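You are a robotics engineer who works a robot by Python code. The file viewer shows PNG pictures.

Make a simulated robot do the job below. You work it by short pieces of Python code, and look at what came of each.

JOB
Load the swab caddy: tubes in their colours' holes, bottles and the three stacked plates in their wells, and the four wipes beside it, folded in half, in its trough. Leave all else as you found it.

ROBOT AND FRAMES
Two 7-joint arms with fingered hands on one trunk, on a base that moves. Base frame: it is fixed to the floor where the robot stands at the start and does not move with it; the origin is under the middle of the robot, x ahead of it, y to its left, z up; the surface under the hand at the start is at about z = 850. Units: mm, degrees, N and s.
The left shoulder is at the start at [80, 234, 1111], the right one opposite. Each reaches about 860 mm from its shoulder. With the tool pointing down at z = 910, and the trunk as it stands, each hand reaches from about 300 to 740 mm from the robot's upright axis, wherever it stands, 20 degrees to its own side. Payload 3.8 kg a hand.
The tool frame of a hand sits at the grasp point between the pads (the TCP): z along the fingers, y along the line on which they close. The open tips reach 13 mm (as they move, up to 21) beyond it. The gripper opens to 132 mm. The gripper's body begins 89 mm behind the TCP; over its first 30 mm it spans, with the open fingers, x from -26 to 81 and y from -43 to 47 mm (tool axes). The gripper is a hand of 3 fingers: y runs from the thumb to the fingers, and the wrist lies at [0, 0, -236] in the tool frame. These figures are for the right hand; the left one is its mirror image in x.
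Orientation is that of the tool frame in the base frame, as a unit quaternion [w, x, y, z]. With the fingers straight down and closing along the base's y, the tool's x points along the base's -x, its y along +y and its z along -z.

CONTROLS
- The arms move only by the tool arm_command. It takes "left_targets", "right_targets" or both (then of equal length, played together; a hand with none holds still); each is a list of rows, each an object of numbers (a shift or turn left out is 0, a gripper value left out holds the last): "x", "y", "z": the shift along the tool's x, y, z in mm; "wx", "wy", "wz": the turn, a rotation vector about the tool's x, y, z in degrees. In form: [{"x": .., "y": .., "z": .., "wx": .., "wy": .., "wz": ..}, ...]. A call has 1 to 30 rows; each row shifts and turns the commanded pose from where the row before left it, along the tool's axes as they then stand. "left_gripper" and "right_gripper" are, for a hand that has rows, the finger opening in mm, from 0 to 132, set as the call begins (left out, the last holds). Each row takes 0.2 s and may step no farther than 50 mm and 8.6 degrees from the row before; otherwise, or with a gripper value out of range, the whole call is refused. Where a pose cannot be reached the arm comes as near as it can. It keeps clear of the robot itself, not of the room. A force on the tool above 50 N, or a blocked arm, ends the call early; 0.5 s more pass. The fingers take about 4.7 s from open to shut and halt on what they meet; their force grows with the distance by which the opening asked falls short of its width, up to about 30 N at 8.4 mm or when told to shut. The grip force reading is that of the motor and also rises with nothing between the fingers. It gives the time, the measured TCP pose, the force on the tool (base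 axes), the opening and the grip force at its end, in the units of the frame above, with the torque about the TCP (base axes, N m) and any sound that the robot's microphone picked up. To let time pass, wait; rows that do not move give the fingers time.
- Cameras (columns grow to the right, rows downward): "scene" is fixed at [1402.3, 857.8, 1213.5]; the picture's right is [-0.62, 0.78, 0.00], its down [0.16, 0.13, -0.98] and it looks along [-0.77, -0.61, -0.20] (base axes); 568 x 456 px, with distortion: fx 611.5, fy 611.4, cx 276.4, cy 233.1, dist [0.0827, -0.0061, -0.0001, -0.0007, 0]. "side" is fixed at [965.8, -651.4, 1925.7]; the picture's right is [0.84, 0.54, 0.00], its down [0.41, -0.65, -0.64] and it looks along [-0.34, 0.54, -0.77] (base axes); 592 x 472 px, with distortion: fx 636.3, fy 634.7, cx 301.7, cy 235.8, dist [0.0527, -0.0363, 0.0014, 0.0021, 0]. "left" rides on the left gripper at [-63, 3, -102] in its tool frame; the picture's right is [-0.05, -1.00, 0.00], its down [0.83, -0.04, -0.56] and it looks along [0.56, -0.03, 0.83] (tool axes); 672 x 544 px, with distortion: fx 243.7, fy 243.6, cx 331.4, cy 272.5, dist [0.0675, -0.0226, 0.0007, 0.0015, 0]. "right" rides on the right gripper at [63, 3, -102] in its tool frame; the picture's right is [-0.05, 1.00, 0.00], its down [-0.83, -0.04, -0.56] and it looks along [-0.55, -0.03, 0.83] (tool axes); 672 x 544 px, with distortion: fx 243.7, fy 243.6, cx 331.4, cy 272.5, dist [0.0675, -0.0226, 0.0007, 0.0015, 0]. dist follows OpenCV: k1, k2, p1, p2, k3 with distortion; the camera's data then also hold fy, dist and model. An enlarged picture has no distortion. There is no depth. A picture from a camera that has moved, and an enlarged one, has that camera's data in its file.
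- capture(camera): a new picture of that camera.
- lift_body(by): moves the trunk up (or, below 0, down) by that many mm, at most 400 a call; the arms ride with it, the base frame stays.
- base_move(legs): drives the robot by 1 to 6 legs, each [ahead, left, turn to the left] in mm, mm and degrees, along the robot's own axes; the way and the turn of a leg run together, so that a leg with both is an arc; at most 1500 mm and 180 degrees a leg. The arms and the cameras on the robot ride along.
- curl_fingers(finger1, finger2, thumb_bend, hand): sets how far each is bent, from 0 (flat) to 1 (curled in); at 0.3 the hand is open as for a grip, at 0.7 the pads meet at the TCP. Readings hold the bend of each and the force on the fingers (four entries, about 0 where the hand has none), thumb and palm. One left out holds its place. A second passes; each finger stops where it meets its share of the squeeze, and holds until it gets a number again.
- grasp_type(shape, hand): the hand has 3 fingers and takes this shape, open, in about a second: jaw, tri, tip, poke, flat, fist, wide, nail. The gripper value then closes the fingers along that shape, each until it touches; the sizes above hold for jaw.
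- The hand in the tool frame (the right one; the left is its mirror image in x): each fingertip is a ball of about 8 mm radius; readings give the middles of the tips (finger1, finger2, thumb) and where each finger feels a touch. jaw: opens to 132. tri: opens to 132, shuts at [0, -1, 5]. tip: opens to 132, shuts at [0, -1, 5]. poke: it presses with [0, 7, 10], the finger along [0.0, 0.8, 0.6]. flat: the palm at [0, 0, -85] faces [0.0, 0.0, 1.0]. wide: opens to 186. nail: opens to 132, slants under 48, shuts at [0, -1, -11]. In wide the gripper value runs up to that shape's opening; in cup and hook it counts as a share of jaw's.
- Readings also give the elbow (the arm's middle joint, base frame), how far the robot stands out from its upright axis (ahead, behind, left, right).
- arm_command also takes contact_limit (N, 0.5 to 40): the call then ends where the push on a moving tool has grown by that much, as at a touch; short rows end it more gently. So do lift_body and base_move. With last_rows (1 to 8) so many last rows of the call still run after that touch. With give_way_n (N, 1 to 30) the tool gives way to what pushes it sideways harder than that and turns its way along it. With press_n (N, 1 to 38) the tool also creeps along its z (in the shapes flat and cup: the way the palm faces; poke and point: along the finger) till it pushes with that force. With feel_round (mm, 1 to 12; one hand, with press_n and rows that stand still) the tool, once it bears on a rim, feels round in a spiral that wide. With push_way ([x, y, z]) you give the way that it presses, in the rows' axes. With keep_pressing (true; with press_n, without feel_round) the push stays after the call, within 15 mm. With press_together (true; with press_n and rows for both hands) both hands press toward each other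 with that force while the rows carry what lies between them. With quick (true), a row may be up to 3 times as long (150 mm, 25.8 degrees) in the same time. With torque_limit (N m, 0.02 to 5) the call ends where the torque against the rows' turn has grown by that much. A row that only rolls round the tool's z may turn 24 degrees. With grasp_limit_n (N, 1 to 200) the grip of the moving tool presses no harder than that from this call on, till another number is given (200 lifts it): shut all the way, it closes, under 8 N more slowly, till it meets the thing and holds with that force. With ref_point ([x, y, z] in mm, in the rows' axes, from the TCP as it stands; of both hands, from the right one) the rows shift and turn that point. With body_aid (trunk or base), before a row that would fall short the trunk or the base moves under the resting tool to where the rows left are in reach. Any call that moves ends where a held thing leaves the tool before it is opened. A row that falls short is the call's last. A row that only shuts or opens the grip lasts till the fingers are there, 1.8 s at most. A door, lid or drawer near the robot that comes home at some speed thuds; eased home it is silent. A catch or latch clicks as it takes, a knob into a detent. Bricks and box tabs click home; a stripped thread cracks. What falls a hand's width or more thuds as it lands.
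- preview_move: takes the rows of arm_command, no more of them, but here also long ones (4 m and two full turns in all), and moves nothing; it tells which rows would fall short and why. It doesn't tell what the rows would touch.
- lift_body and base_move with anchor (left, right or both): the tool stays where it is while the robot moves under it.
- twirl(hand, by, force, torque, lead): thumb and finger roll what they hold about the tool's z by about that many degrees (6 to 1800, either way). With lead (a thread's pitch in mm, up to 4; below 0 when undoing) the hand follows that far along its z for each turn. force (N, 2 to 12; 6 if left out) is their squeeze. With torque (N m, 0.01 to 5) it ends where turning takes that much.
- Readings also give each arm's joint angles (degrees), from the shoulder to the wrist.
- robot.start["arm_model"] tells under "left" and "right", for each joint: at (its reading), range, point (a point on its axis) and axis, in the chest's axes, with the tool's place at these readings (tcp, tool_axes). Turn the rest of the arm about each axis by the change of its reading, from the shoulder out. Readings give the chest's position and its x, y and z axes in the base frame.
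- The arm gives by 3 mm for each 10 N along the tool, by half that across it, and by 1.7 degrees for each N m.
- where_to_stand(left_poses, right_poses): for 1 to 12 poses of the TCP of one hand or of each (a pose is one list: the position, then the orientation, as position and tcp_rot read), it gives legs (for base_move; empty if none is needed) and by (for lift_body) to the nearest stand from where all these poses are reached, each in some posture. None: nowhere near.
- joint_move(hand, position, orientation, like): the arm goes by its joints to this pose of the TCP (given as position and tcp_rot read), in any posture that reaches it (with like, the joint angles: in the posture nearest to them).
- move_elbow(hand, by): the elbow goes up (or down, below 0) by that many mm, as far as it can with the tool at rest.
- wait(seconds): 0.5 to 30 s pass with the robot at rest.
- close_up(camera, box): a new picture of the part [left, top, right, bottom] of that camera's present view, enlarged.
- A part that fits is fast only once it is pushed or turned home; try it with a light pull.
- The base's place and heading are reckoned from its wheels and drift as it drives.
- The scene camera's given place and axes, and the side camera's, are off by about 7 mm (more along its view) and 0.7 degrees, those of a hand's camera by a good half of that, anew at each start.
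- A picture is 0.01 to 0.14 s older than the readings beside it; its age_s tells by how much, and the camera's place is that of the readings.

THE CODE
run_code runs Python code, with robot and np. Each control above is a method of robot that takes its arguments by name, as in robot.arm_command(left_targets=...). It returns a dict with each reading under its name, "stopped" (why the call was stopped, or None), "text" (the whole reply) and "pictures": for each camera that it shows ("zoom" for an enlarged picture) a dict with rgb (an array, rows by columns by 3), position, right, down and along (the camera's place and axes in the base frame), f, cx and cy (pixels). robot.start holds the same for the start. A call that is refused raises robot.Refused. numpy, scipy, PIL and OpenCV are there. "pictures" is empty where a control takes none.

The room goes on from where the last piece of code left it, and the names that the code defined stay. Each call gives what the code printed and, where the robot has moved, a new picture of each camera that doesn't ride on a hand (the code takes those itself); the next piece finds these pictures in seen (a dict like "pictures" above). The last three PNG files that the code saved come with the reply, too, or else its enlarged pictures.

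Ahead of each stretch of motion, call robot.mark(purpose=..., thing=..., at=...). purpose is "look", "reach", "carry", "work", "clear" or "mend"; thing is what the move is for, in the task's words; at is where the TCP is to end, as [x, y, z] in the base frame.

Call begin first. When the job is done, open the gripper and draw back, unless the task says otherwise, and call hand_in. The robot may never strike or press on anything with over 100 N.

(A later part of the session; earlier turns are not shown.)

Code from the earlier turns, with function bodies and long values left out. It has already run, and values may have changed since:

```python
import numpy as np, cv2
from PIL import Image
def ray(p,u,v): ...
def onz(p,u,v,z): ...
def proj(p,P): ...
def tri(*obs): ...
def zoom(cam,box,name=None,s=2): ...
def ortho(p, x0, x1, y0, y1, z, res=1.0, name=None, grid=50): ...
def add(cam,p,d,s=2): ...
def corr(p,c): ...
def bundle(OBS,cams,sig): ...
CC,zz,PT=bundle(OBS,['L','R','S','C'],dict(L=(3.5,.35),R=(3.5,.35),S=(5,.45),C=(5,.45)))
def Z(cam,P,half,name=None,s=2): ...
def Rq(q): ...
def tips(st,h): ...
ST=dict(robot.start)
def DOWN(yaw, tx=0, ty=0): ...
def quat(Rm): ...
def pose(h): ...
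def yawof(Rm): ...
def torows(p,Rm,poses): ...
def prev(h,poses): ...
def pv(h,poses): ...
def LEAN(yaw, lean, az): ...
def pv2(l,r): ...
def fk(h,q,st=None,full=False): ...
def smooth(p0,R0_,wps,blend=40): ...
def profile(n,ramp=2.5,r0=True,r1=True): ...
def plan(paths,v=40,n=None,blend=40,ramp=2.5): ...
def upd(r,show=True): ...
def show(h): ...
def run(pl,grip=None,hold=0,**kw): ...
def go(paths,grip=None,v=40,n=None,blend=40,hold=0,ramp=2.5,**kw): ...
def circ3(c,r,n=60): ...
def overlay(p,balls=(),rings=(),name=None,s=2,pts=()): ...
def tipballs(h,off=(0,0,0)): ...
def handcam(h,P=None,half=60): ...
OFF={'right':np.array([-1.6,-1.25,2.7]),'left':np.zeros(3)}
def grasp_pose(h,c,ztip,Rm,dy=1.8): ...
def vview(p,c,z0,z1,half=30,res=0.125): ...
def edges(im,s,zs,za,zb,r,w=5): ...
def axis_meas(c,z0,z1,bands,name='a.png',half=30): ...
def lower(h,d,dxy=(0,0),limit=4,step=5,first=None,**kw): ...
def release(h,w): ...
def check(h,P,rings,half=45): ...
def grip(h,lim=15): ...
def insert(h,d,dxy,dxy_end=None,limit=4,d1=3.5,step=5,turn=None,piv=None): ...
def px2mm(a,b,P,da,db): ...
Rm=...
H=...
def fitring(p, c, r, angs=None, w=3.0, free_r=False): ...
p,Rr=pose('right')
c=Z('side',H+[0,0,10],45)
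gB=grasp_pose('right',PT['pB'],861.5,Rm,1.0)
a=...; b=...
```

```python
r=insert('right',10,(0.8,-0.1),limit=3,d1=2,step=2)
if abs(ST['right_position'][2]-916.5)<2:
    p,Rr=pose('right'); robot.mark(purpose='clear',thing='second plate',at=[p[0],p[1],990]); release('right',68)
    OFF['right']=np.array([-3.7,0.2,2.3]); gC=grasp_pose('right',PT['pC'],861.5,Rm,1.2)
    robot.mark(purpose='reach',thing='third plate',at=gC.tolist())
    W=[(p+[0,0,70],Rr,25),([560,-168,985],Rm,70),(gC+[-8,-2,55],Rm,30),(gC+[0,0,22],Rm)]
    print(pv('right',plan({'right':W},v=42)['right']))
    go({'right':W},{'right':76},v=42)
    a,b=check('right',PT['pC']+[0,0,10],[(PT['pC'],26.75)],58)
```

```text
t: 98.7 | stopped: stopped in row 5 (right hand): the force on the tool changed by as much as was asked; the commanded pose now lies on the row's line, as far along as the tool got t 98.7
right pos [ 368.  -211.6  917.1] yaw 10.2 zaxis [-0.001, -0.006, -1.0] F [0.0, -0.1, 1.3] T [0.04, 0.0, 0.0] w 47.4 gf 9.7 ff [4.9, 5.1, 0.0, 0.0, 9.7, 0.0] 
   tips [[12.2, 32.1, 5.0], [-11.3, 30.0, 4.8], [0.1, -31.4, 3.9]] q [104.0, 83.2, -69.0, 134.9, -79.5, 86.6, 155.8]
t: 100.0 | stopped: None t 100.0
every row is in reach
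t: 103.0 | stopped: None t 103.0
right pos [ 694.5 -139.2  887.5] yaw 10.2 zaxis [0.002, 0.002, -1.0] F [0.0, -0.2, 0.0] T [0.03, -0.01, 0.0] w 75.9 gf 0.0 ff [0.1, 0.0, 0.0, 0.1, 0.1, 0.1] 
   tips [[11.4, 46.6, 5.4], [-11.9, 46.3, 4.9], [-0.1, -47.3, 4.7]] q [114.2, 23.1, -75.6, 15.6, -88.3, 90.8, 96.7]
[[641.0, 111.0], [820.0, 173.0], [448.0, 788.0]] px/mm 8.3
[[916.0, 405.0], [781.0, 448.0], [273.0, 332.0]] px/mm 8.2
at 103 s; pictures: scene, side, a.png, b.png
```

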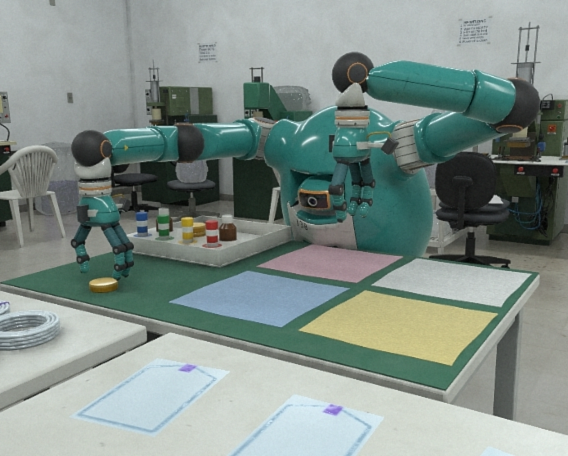

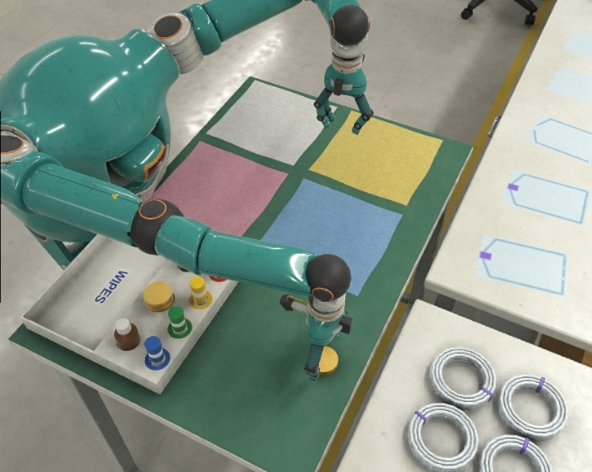

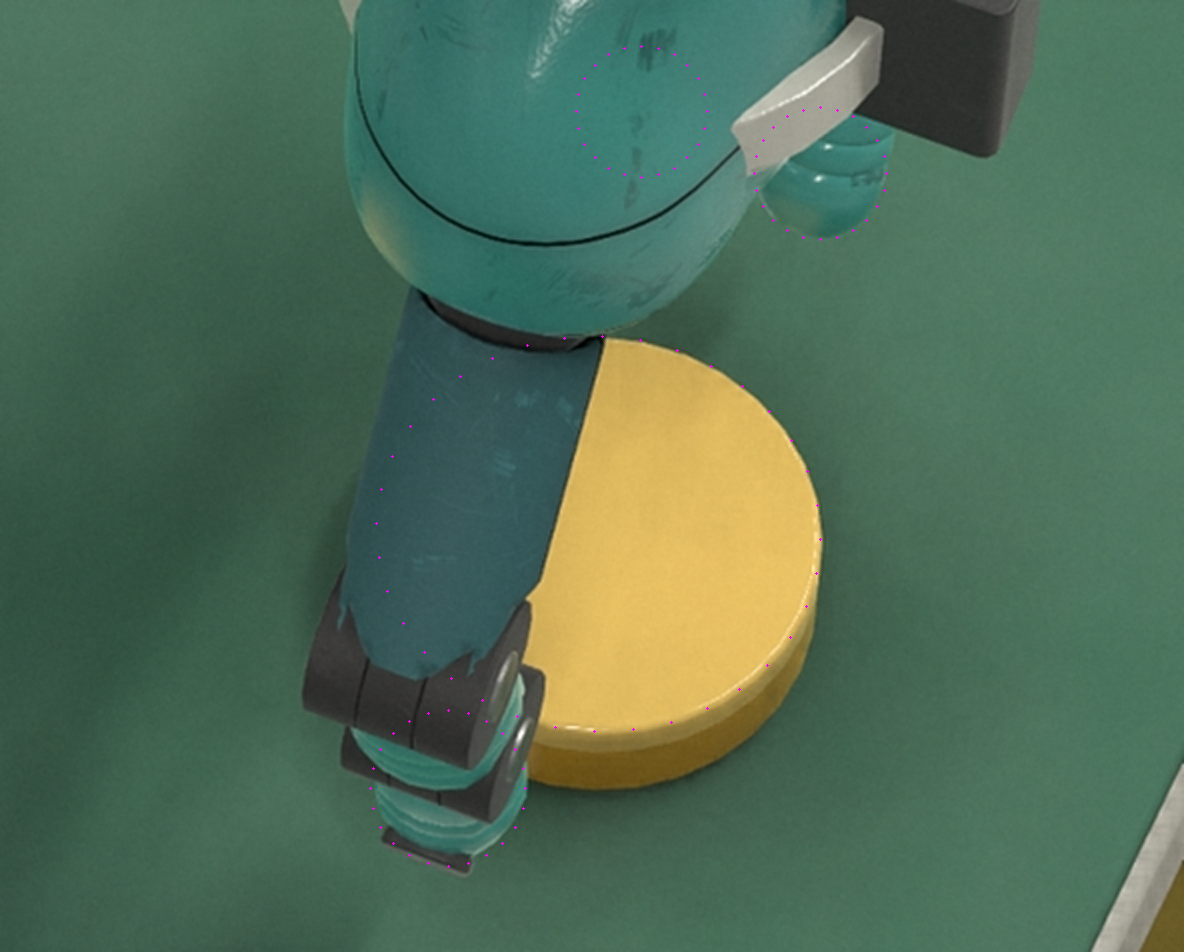

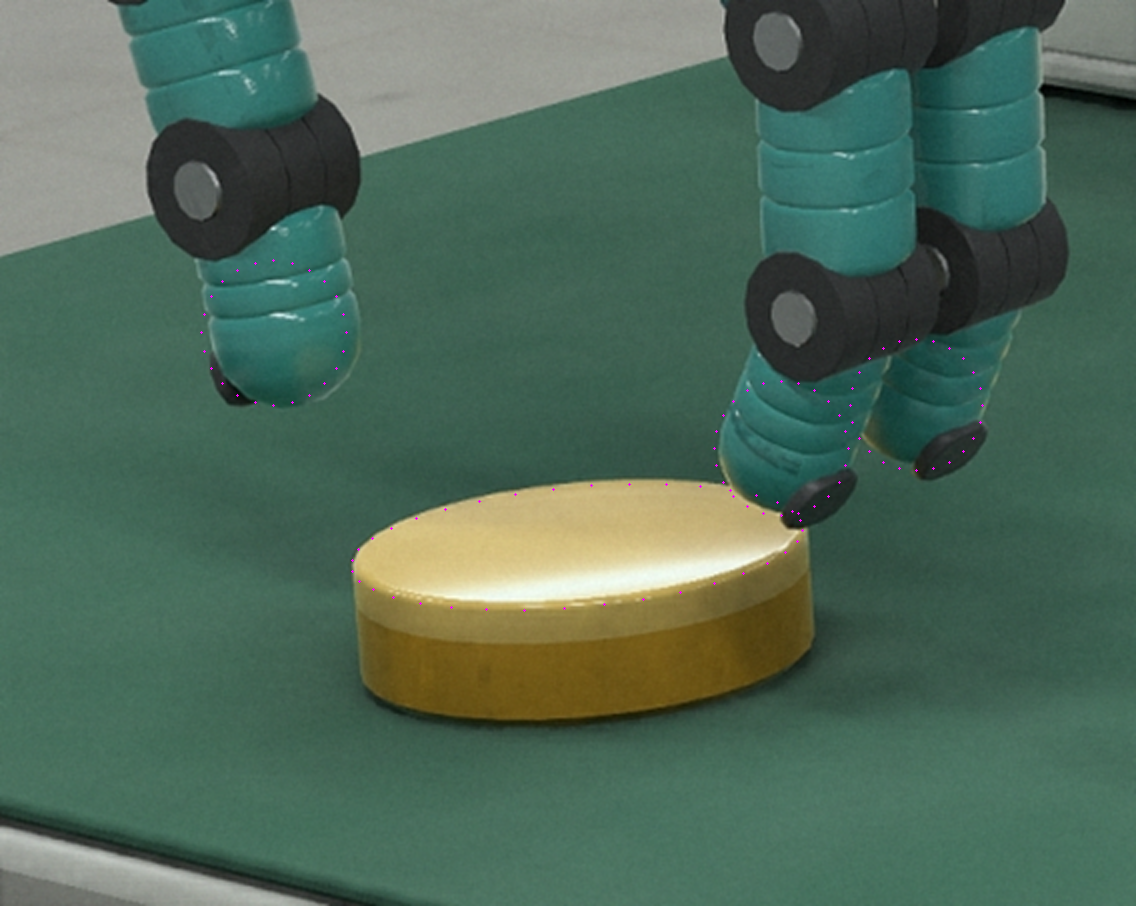

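```python
c=Z('side',H+[0,0,20],45); fitring(c,[365.5,-212,916.7],26.7); overlay(c,[],[([365.5,-212,901.7],26.75),([365.5,-212,916.7],26.75)],'c.png')
OFF['right']=OFF['right']+px2mm(a,b,pose('right')[0],(2,-2),(9,-2))
gC=grasp_pose('right',PT['pC'],861.5,Rm,1.0)
go({'right':[(gC,Rm)]},v=10); grip('right',10)
if 42<ST['right_gripper_width']<56:
    zg=ST['right_position'][2]; t=np.array([367.3,-211.6,zg+68.5+5])
    robot.mark(purpose='carry',thing='third plate',at=[t[0],t[1],zg+68])
    go({'right':[(gC+[-4,0,30],Rm,20),([570,-165,985],Rm,70),(t+[0,0,48],Rm,22),(t,Rm)]},v=40)
    a=Z('side',H+[0,0,30],45); b=Z('scene',H+[0,0,30],45); zt=864.5+ST['right_position'][2]-zg-1.1; print(zt)
    fitring(a,[365.5,-212,zt],26.7)
    rg=[([365.5,-212,916.7],26.75),([365.5,-212,zt],26.75)]
    overlay(a,[],rg,'a.png'); overlay(b,[],rg,'b.png')
```

```text
d [-0.03, 0.75, 26.7] inliers 0.69
shift [-0.4  0.6  0. ] res px [-1.8 -3.5 -3.4  2.1]
t: 104.3 | stopped: None t 104.3
right pos [ 695.1 -139.6  863.4] yaw 9.8 zaxis [0.004, 0.002, -1.0] F [-0.3, -0.2, -0.3] T [0.04, -0.06, 0.0] w 75.9 gf 0.1 ff [0.1, 0.0, 0.0, 0.1, 0.0, 0.0] 
   tips [[11.4, 46.6, 5.4], [-11.9, 46.3, 4.9], [-0.1, -47.3, 4.7]] q [111.9, 22.1, -73.4, 14.9, -91.0, 88.8, 96.9]
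t: 106.2 | stopped: None t 106.2
right pos [ 694.9 -139.4  863. ] yaw 9.8 zaxis [0.004, 0.0, -1.0] F [0.2, -0.2, -0.4] T [0.04, 0.03, 0.0] w 47.8 gf 9.5 ff [4.7, 4.1, 0.0, 0.0, 8.5, 0.0] 
   tips [[12.2, 32.2, 5.8], [-12.2, 32.2, 4.3], [0.9, -32.2, 4.2]] q [111.9, 22.1, -73.3, 14.9, -91.1, 88.8, 96.8]
t: 109.2 | stopped: None t 109.2
right pos [ 367.9 -210.8  937.8] yaw 9.9 zaxis [-0.004, 0.004, -1.0] F [0.0, 0.3, -0.4] T [-0.06, -0.01, 0.0] w 47.8 gf 10.1 ff [4.6, 4.1, 0.0, 0.1, 8.5, 0.0] 
   tips [[12.2, 32.2, 5.8], [-12.2, 32.2, 4.3], [0.9, -32.2, 4.2]] q [106.7, 83.9, -68.2, 134.0, -75.8, 88.0, 155.3]
938.1999999999999
d [0.24, 2.45, 26.7] inliers 0.61
at 109 s; pictures: scene, side, c.png, a.png, b.png
```

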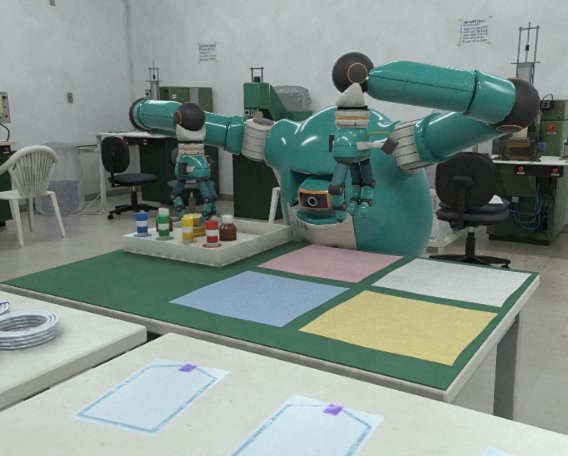

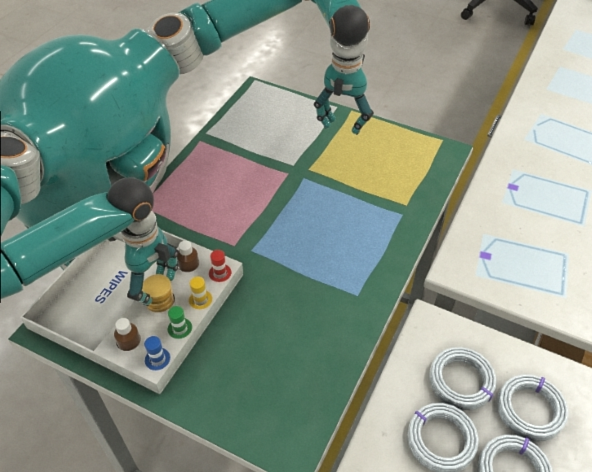

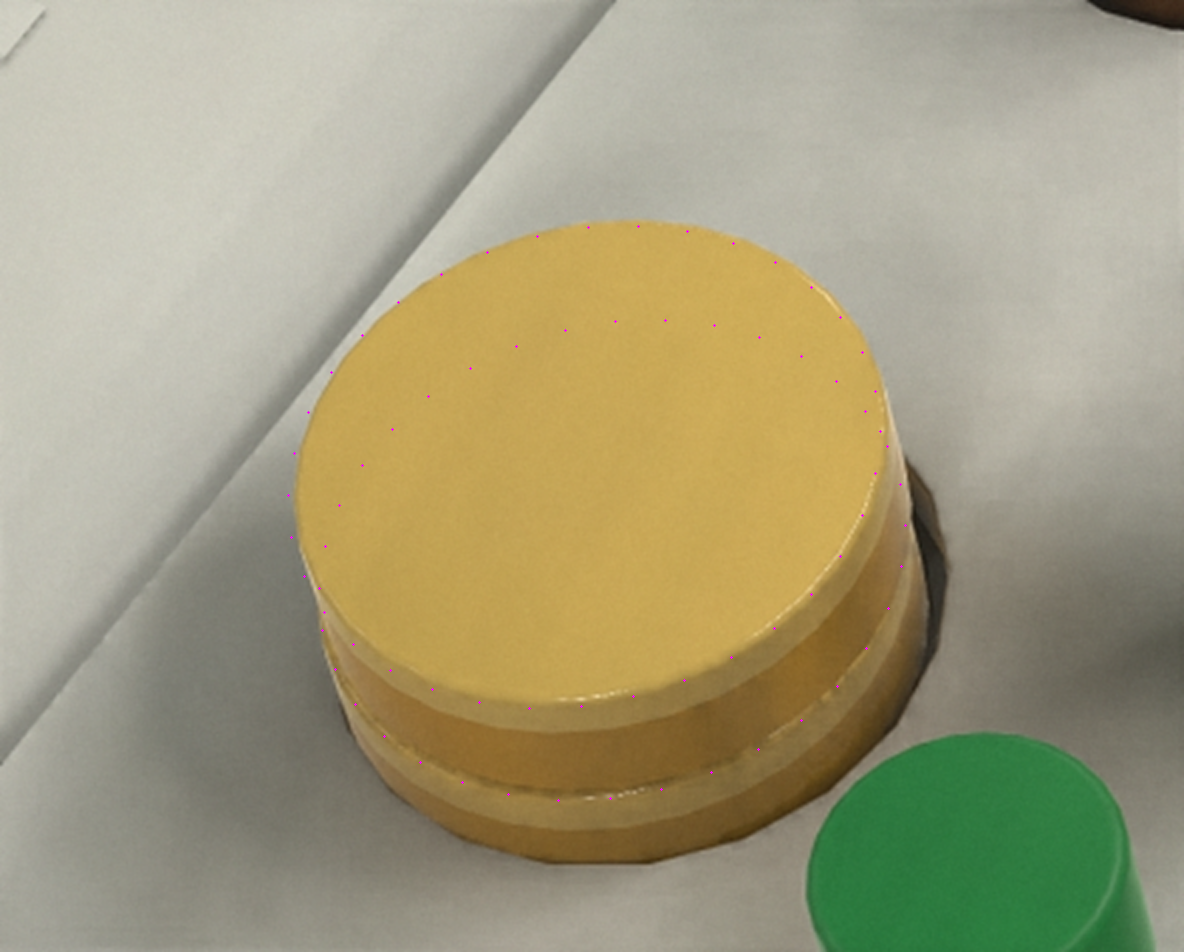

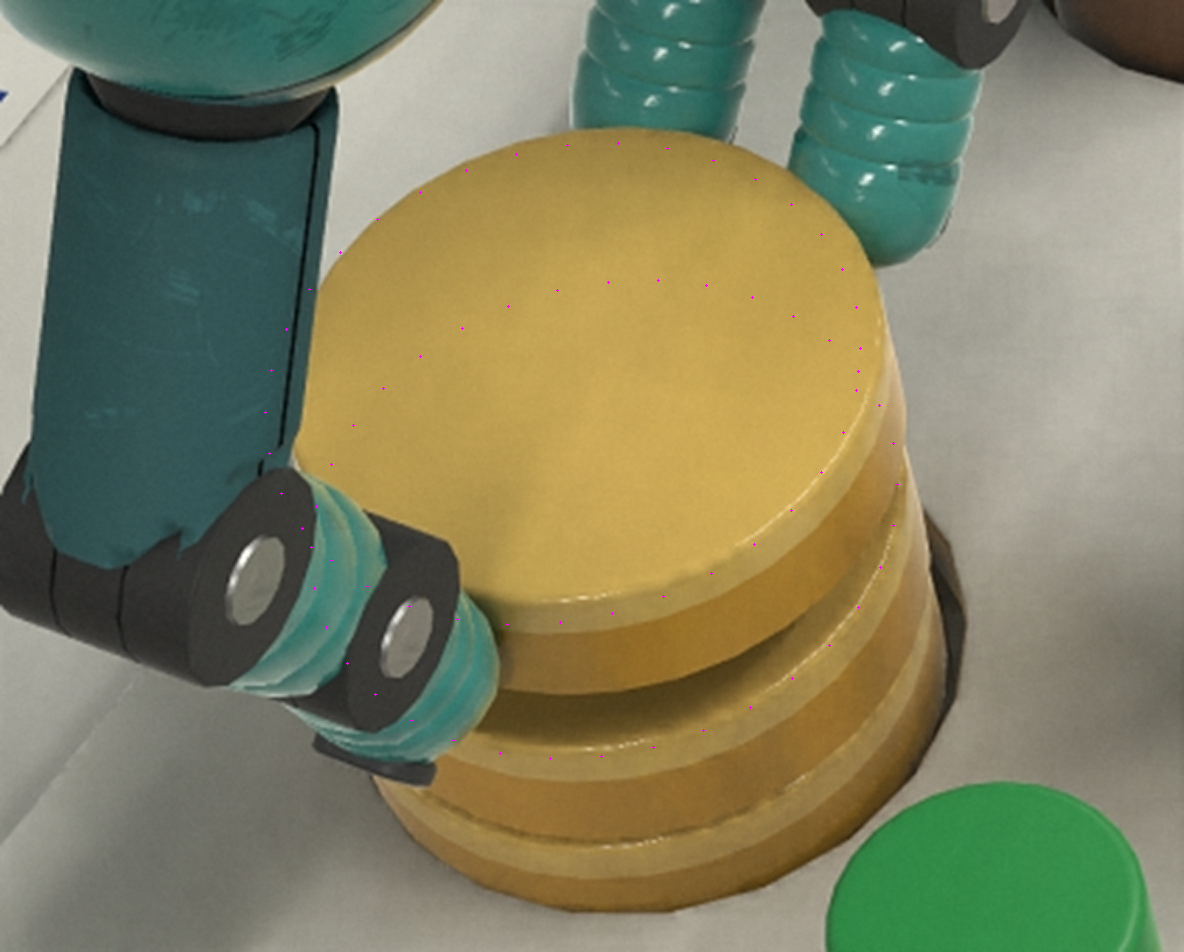

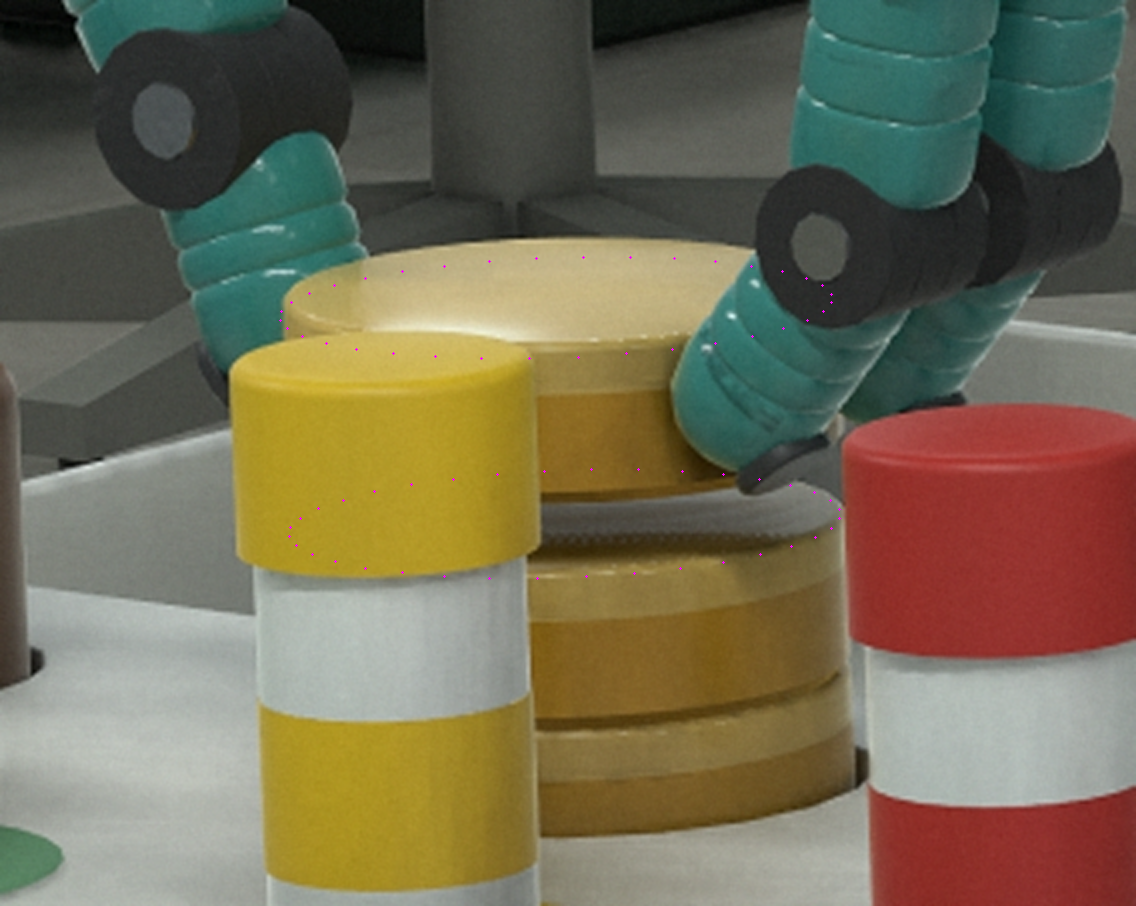

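```python
r=insert('right',11,(-1.1,-1.1),limit=3,d1=2,step=2)
if abs(ST['right_position'][2]-930.5)<2:
    p,Rr=pose('right'); robot.mark(purpose='clear',thing='third plate',at=[p[0],p[1],1000]); release('right',68)
a=Z('side',H+[0,0,30],60,'a.png'); 
zz=zoom('scene',[380,280,568,456],'b.png'); zz2=zoom('side',[0,250,260,472],'c.png')
```

```text
t: 111.0 | stopped: stopped in row 6 (right hand): the force on the tool changed by as much as was asked; the commanded pose now lies on the row's line, as far along as the tool got t 111.0
right pos [ 367.1 -211.6  931. ] yaw 9.9 zaxis [-0.005, 0.006, -1.0] F [0.0, -0.2, 1.1] T [0.05, -0.02, 0.0] w 47.8 gf 9.5 ff [5.2, 4.8, 0.0, 0.1, 9.6, 0.0] 
   tips [[12.2, 31.3, 4.2], [-11.5, 30.6, 4.6], [0.9, -32.2, 4.2]] q [105.7, 84.0, -68.4, 134.4, -76.8, 87.3, 155.3]
t: 112.2 | stopped: None t 112.2
at 112 s; pictures: scene, side, a.png, b.png, c.png
```

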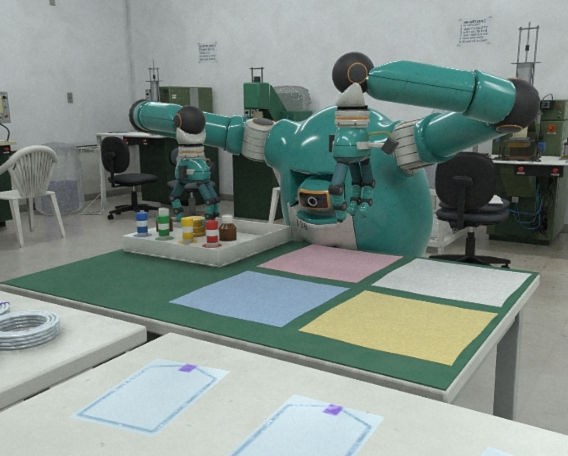

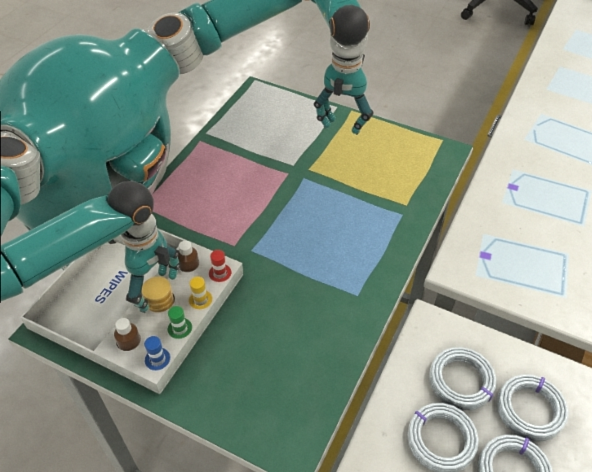

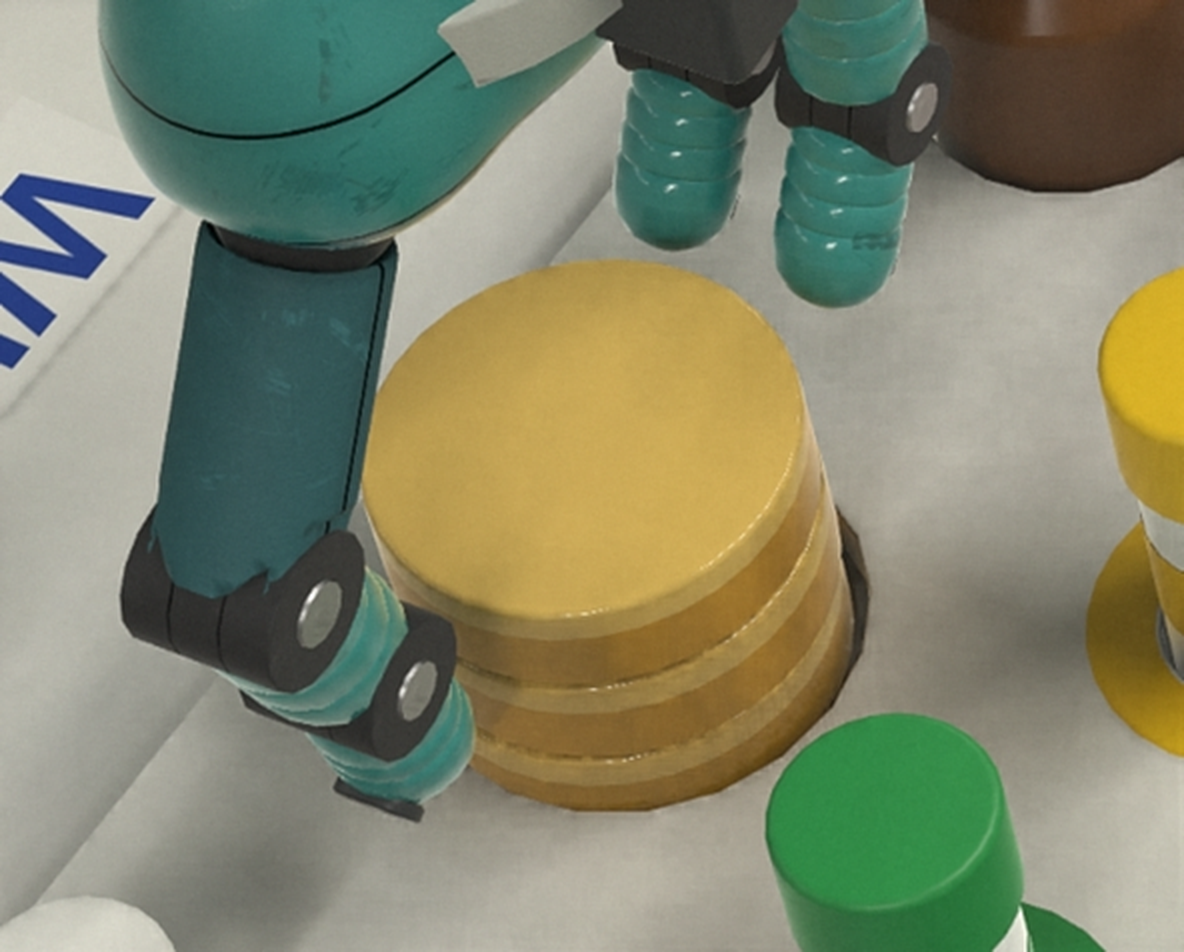

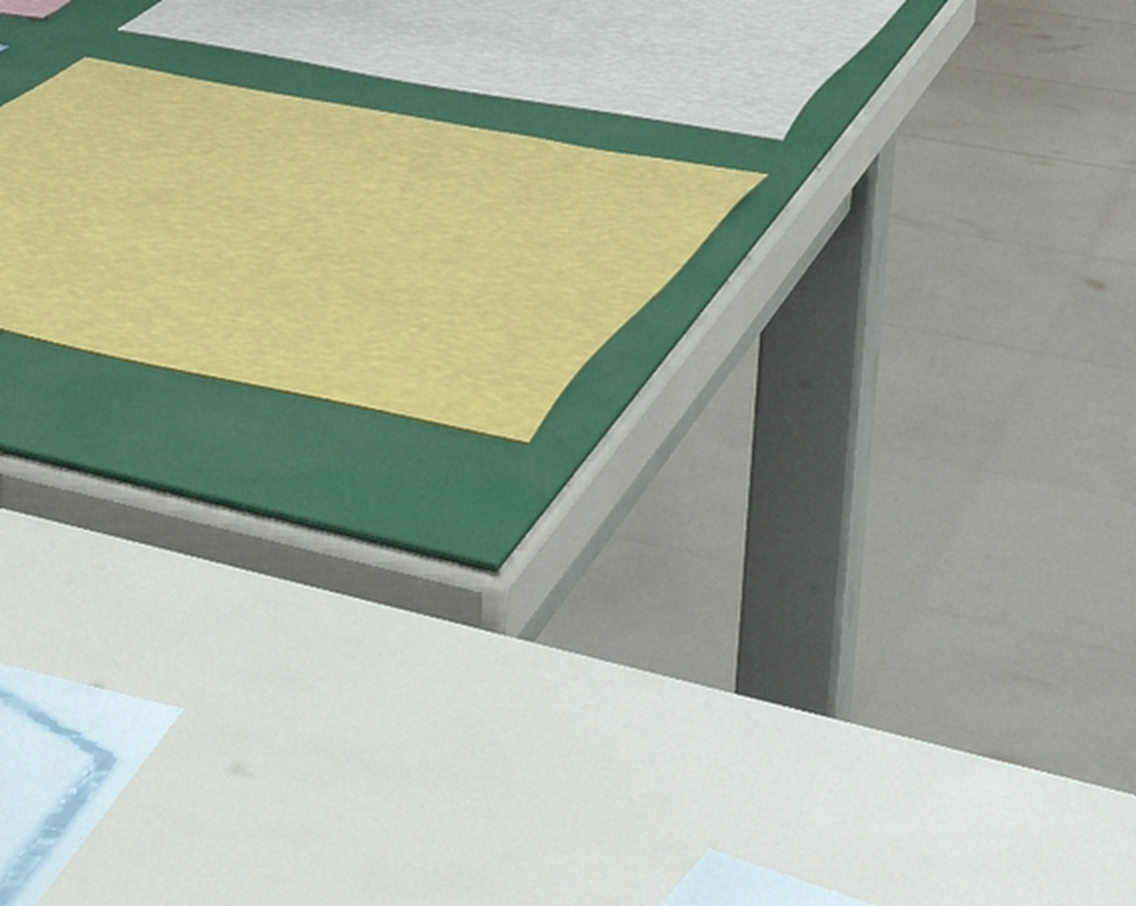

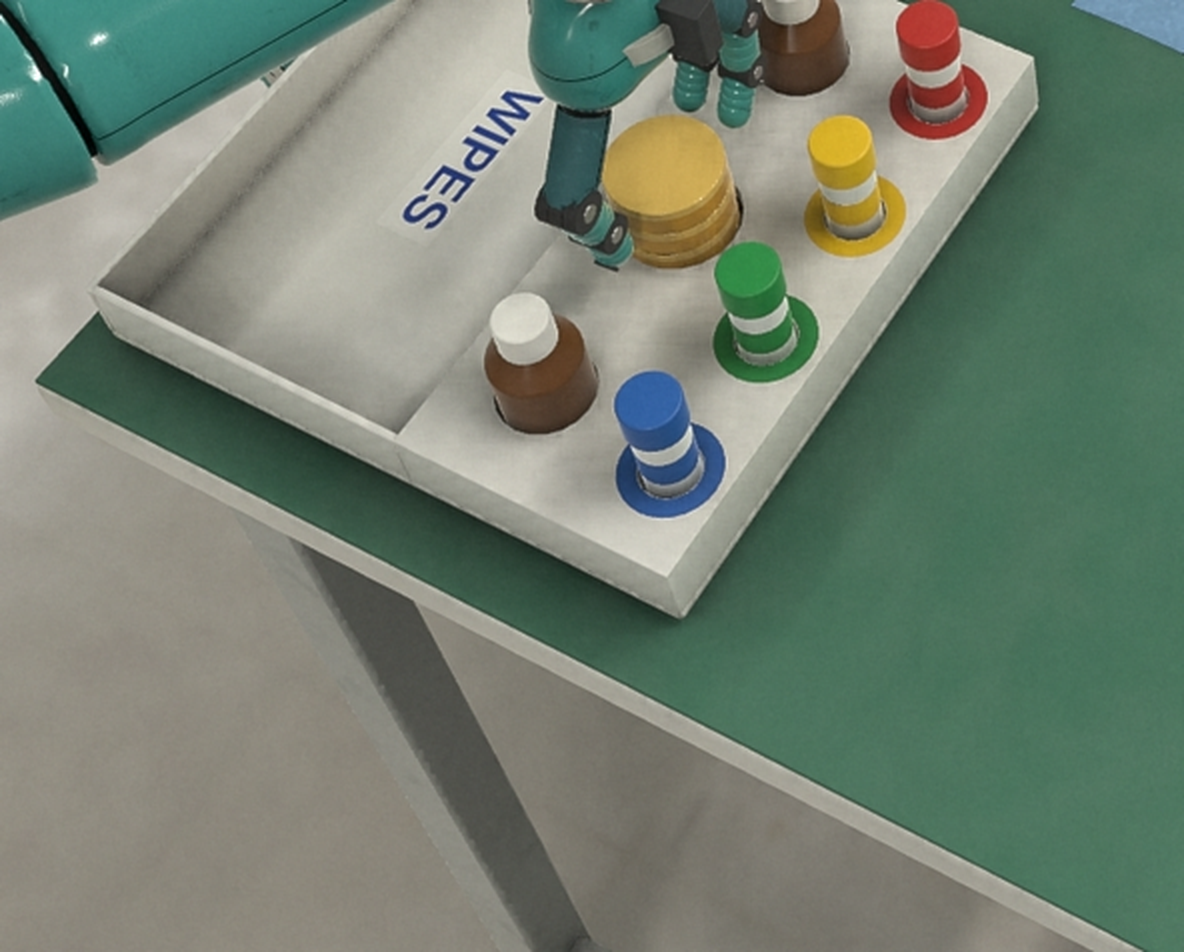

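```python
s=corr(zz2,CC['S']); c=corr(zz,CC['C'])
print('leg foot',onz(s,590/2,948/2,0))
for U,V in((240,520),(295,545),(415,603),(530,950),(590,940)):
    o,d=ray(s,U/2,V/2); print([ (o+d*(z-o[2])/d[2]).round().tolist() for z in(750,600,0)])
print('table nr',onz(s,37/2,381/2,849.7),onz(s,1130/2,935/2,849.7))
print('caddy',onz(s,94/2,290/2,891.8),onz(s,101/2,289/2,891.8),onz(s,398/2,434/2,891.8))
for U,V in((737,690),(832,716),(853,720)):
    o,d=ray(c,U/2,V/2); print([ (o+d*(y-o[1])/d[1]).round().tolist() for y in(450,480,510)])
zt=Z('side',[240,-225,870],150); ortho(zt,130,370,-400,-50,891.8,0.3,'a.png',20); ortho(zt,130,370,-400,-50,856,0.3,'b.png',20)
R1=robot.capture(camera='left')['pictures']['left']; Image.fromarray(R1['rgb']).resize((1344,1088),Image.LANCZOS).save('c.png')
```

```text
leg foot [ 190.6 -332.2    0. ]
[[220.0, -393.0, 750.0], [124.0, -360.0, 600.0], [-260.0, -227.0, 0.0]]
[[252.0, -389.0, 750.0], [160.0, -355.0, 600.0], [-209.0, -220.0, -0.0]]
[[320.0, -380.0, 750.0], [237.0, -345.0, 600.0], [-97.0, -206.0, 0.0]]
[[474.0, -472.0, 750.0], [410.0, -448.0, 600.0], [156.0, -356.0, 0.0]]
[[493.0, -455.0, 750.0], [432.0, -429.0, 600.0], [187.0, -328.0, 0.0]]
table nr [ 156.6 -414.8  849.7] [ 709.5 -357.7  849.7]
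caddy [ 173.9 -379.1  891.8] [ 176.1 -377.1  891.8] [ 337.8 -360.1  891.8]
[[101.0, 450.0, 516.0], [196.0, 480.0, 567.0], [291.0, 510.0, 618.0]]
[[-42.0, 450.0, 440.0], [63.0, 480.0, 497.0], [169.0, 510.0, 553.0]]
[[-77.0, 450.0, 422.0], [31.0, 480.0, 480.0], [139.0, 510.0, 538.0]]
at 112 s; pictures: a.png, b.png, c.png
```

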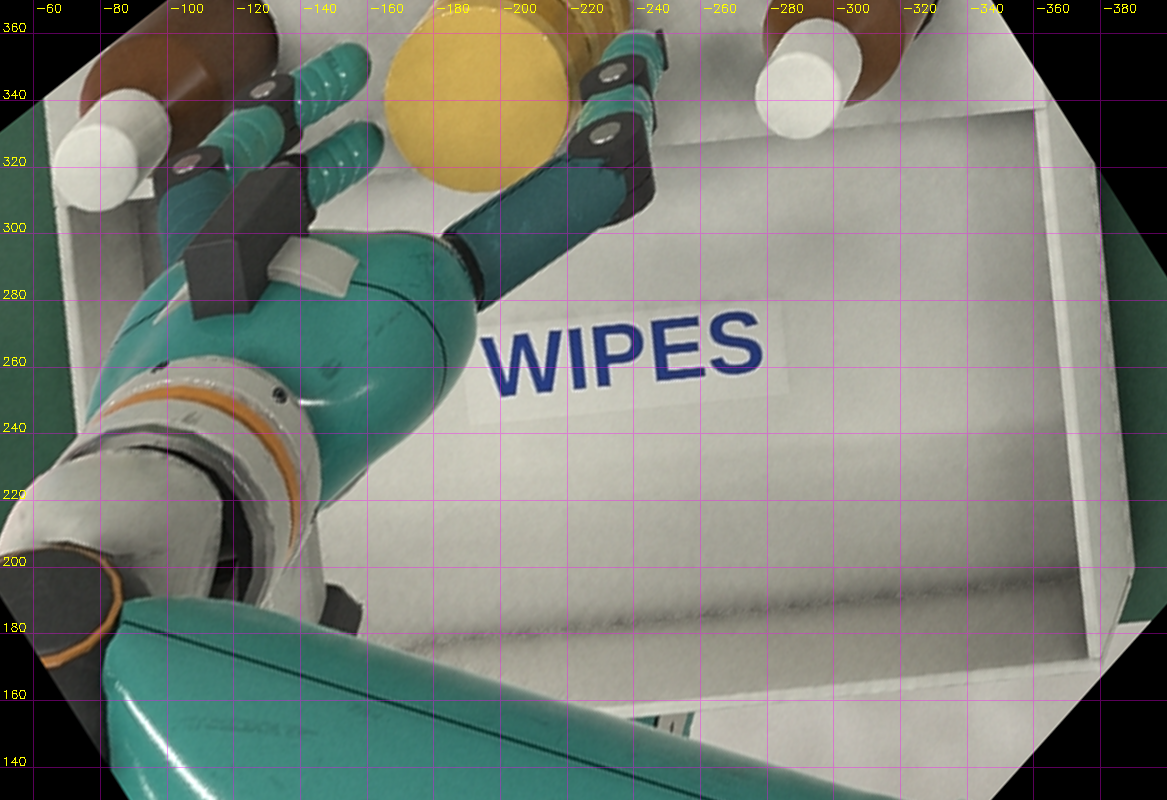

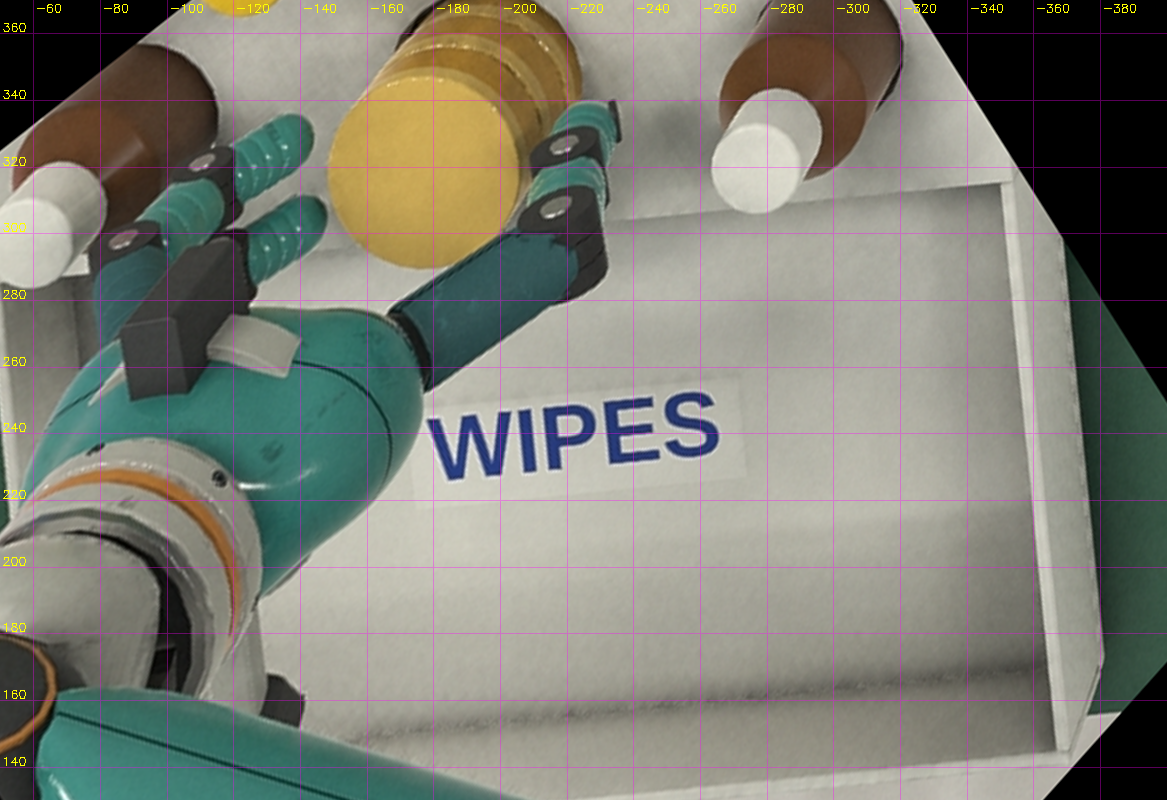

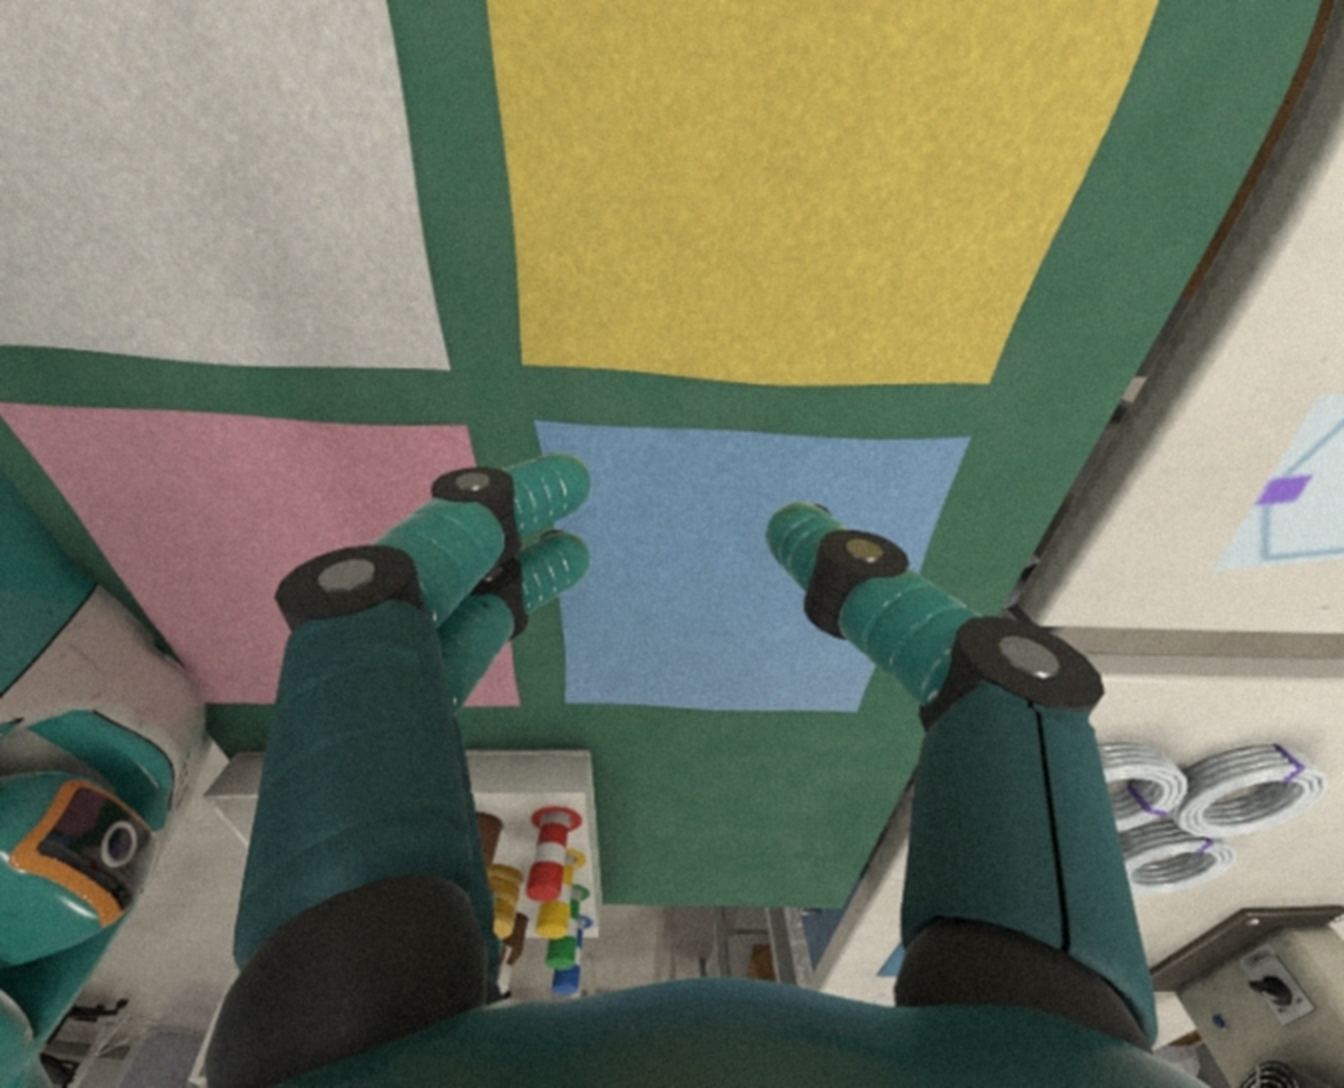

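```python
def wipe(k):
    nl,nr,fl,fr=[PT[k+s] for s in('nl','nr','fl','fr')]; c=(nl+nr+fl+fr)/4; v=(nl+fl-nr-fr); v[2]=0; v/=np.linalg.norm(v); u=np.array([v[1],-v[0],0]); return c,u,v
cB,uB,vB=wipe('B'); print(cB,uB,vB, np.degrees(np.arctan2(uB[1],uB[0])))
RW=DOWN(95.2); OFF['right']=np.array([-3.,-0.5,2.5]); OFF['left']=np.array([0.,-5,-1])
def pinchpts(c,u,v,z,d=98,du=1.5):
    return {'left':np.array([*(c+u*du+v*d)[:2],z])-OFF['left'],'right':np.array([*(c+u*du-v*d)[:2],z])-OFF['right']}
G=pinchpts(cB,uB,vB,876)
p,Rr=pose('right'); pl_,Rl=pose('left')
W={'right':[(p+[0,0,66],Rr,24),(G['right']+[-20,-25,115],DOWN(80),70),(G['right'],RW)],'left':[(G['left']+[-10,10,70],RW,50),(G['left'],RW)]}
P_=plan(W,v=44); print(len(P_['left']),pv2(P_['left'],P_['right']))
robot.mark(purpose='reach',thing='blue wipe',at=[float(G['right'][0]),float(G['right'][1]),861])
run(P_,{'left':44,'right':44})
def check2(half=45):
    out={}
    for h,n in(('left','a.png'),('right','b.png')):
        P=pose(h)[0]+OFF[h]; a=Z('side',P,half); b=Z('scene',P,half); out[h]=(a,b)
        ia=overlay(a,tipballs(h,OFF[h]),s=1); ib=overlay(b,tipballs(h,OFF[h]),s=1)
        ib=np.vstack([ib,np.zeros((ia.shape[0]-ib.shape[0],ib.shape[1],3),np.uint8)])
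        Image.fromarray(np.hstack([ia,ib])).save(n)
        print(h,proj(a,tips(ST,h)+OFF[h]).round().tolist(),(proj(b,tips(ST,h)+OFF[h])+[592,0]).round().tolist())
    return out
ck=check2()
```

```text
[536.3 142.5 849.6] [1.  0.1 0. ] [-0.1  1.   0. ] 5.20959275659583
16 every row is in reach
t: 115.9 | stopped: None t 115.9
right pos [549.6  45.3 872.5] yaw 95.3 zaxis [0.004, -0.004, -1.0] F [1.4, -0.4, 0.7] T [0.06, 0.23, 0.0] w 44.4 gf 0.0 ff [0.0, 0.0, 0.0, 0.0, 0.0, 0.0] 
   tips [[12.7, 30.1, 5.0], [-11.6, 29.8, 5.3], [-0.7, -31.0, 4.3]] q [111.8, 25.5, -74.0, 68.2, -90.7, 90.0, 61.2]
left pos [528.8 244.5 877.8] yaw 95.3 zaxis [-0.001, -0.001, -1.0] F [0.4, 0.5, 0.3] T [-0.07, 0.06, 0.01] w 42.6 gf 0.1 ff [0.0, 0.1, 0.1, 0.1, 0.1, 0.1] 
   tips [[-11.9, 30.4, 5.2], [12.4, 30.6, 6.1], [0.0, -31.3, 4.5]] q [103.2, 71.5, -76.7, 98.4, -84.4, 84.1, 55.3]
left [[183.0, 169.0], [128.0, 253.0], [453.0, 314.0]] [[1004.0, 228.0], [899.0, 214.0], [794.0, 298.0]]
right [[125.0, 246.0], [185.0, 159.0], [445.0, 310.0]] [[925.0, 209.0], [1021.0, 229.0], [787.0, 289.0]]
at 116 s; pictures: scene, side, a.png, b.png
```

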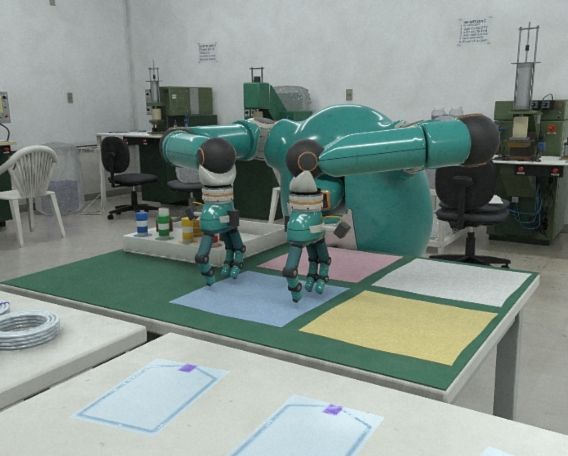

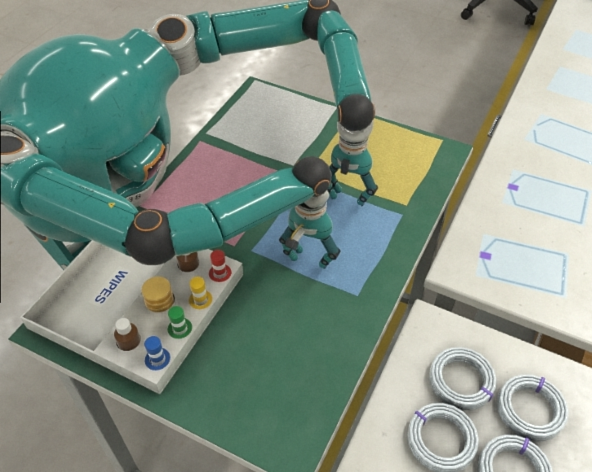

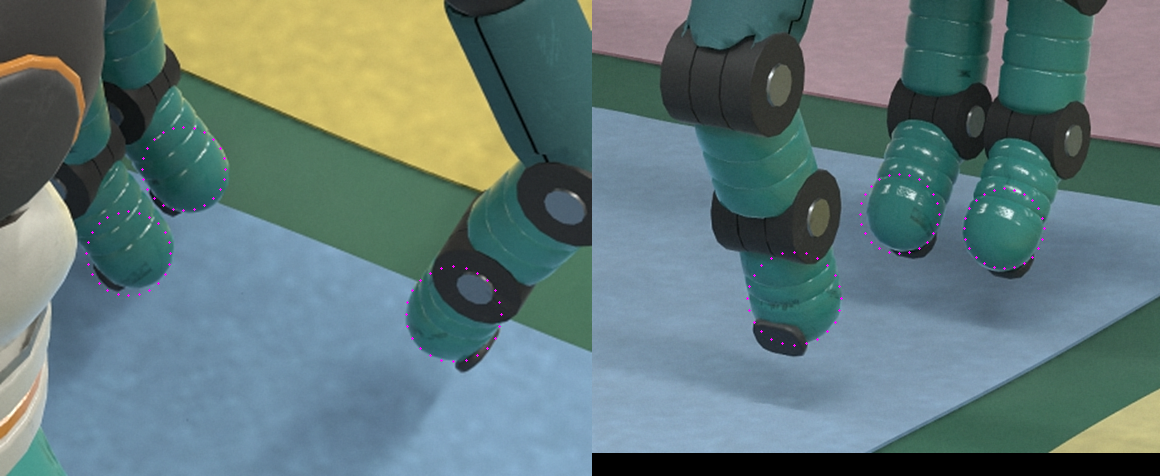

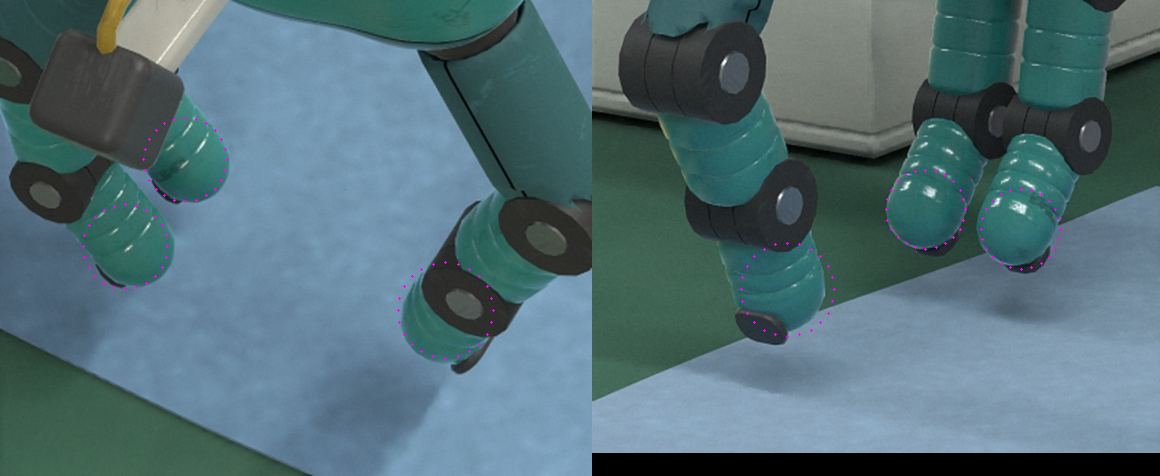

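```python
def still(n): return [{'x':0.}]*n
r=upd(robot.arm_command(left_targets=still(8),right_targets=still(8),press_n=4)); show('left');show('right')
def two(P,half=150):
    a=Z('side',P,half,'a.png'); b=Z('scene',P,half,'b.png'); return a,b
a,b=two(cB+[0,0,20],140)
```

```text
t: 117.8 | stopped: None t 117.8
left pos [528.8 244.9 864.8] yaw 95.3 zaxis [-0.001, -0.001, -1.0] F [0.7, 0.3, 1.2] T [-0.04, 0.15, 0.01] w 42.6 gf 0.0 ff [0.0, 0.1, 0.0, 0.0, 0.0, 0.0] 
   tips [[-11.9, 30.4, 5.2], [12.4, 30.6, 6.1], [0.0, -31.3, 4.5]] q [101.9, 71.1, -77.0, 98.4, -85.4, 82.9, 55.3]
right pos [549.5  45.2 861.6] yaw 95.3 zaxis [0.002, -0.004, -1.0] F [1.7, -0.4, 0.4] T [0.06, 0.29, 0.0] w 44.4 gf 0.0 ff [0.0, 0.1, 0.1, 0.0, 0.0, 0.0] 
   tips [[12.7, 30.1, 5.0], [-11.6, 29.8, 5.3], [-0.7, -31.0, 4.3]] q [110.9, 25.2, -74.5, 67.9, -91.3, 89.1, 61.0]
at 118 s; pictures: scene, side, a.png, b.png
```

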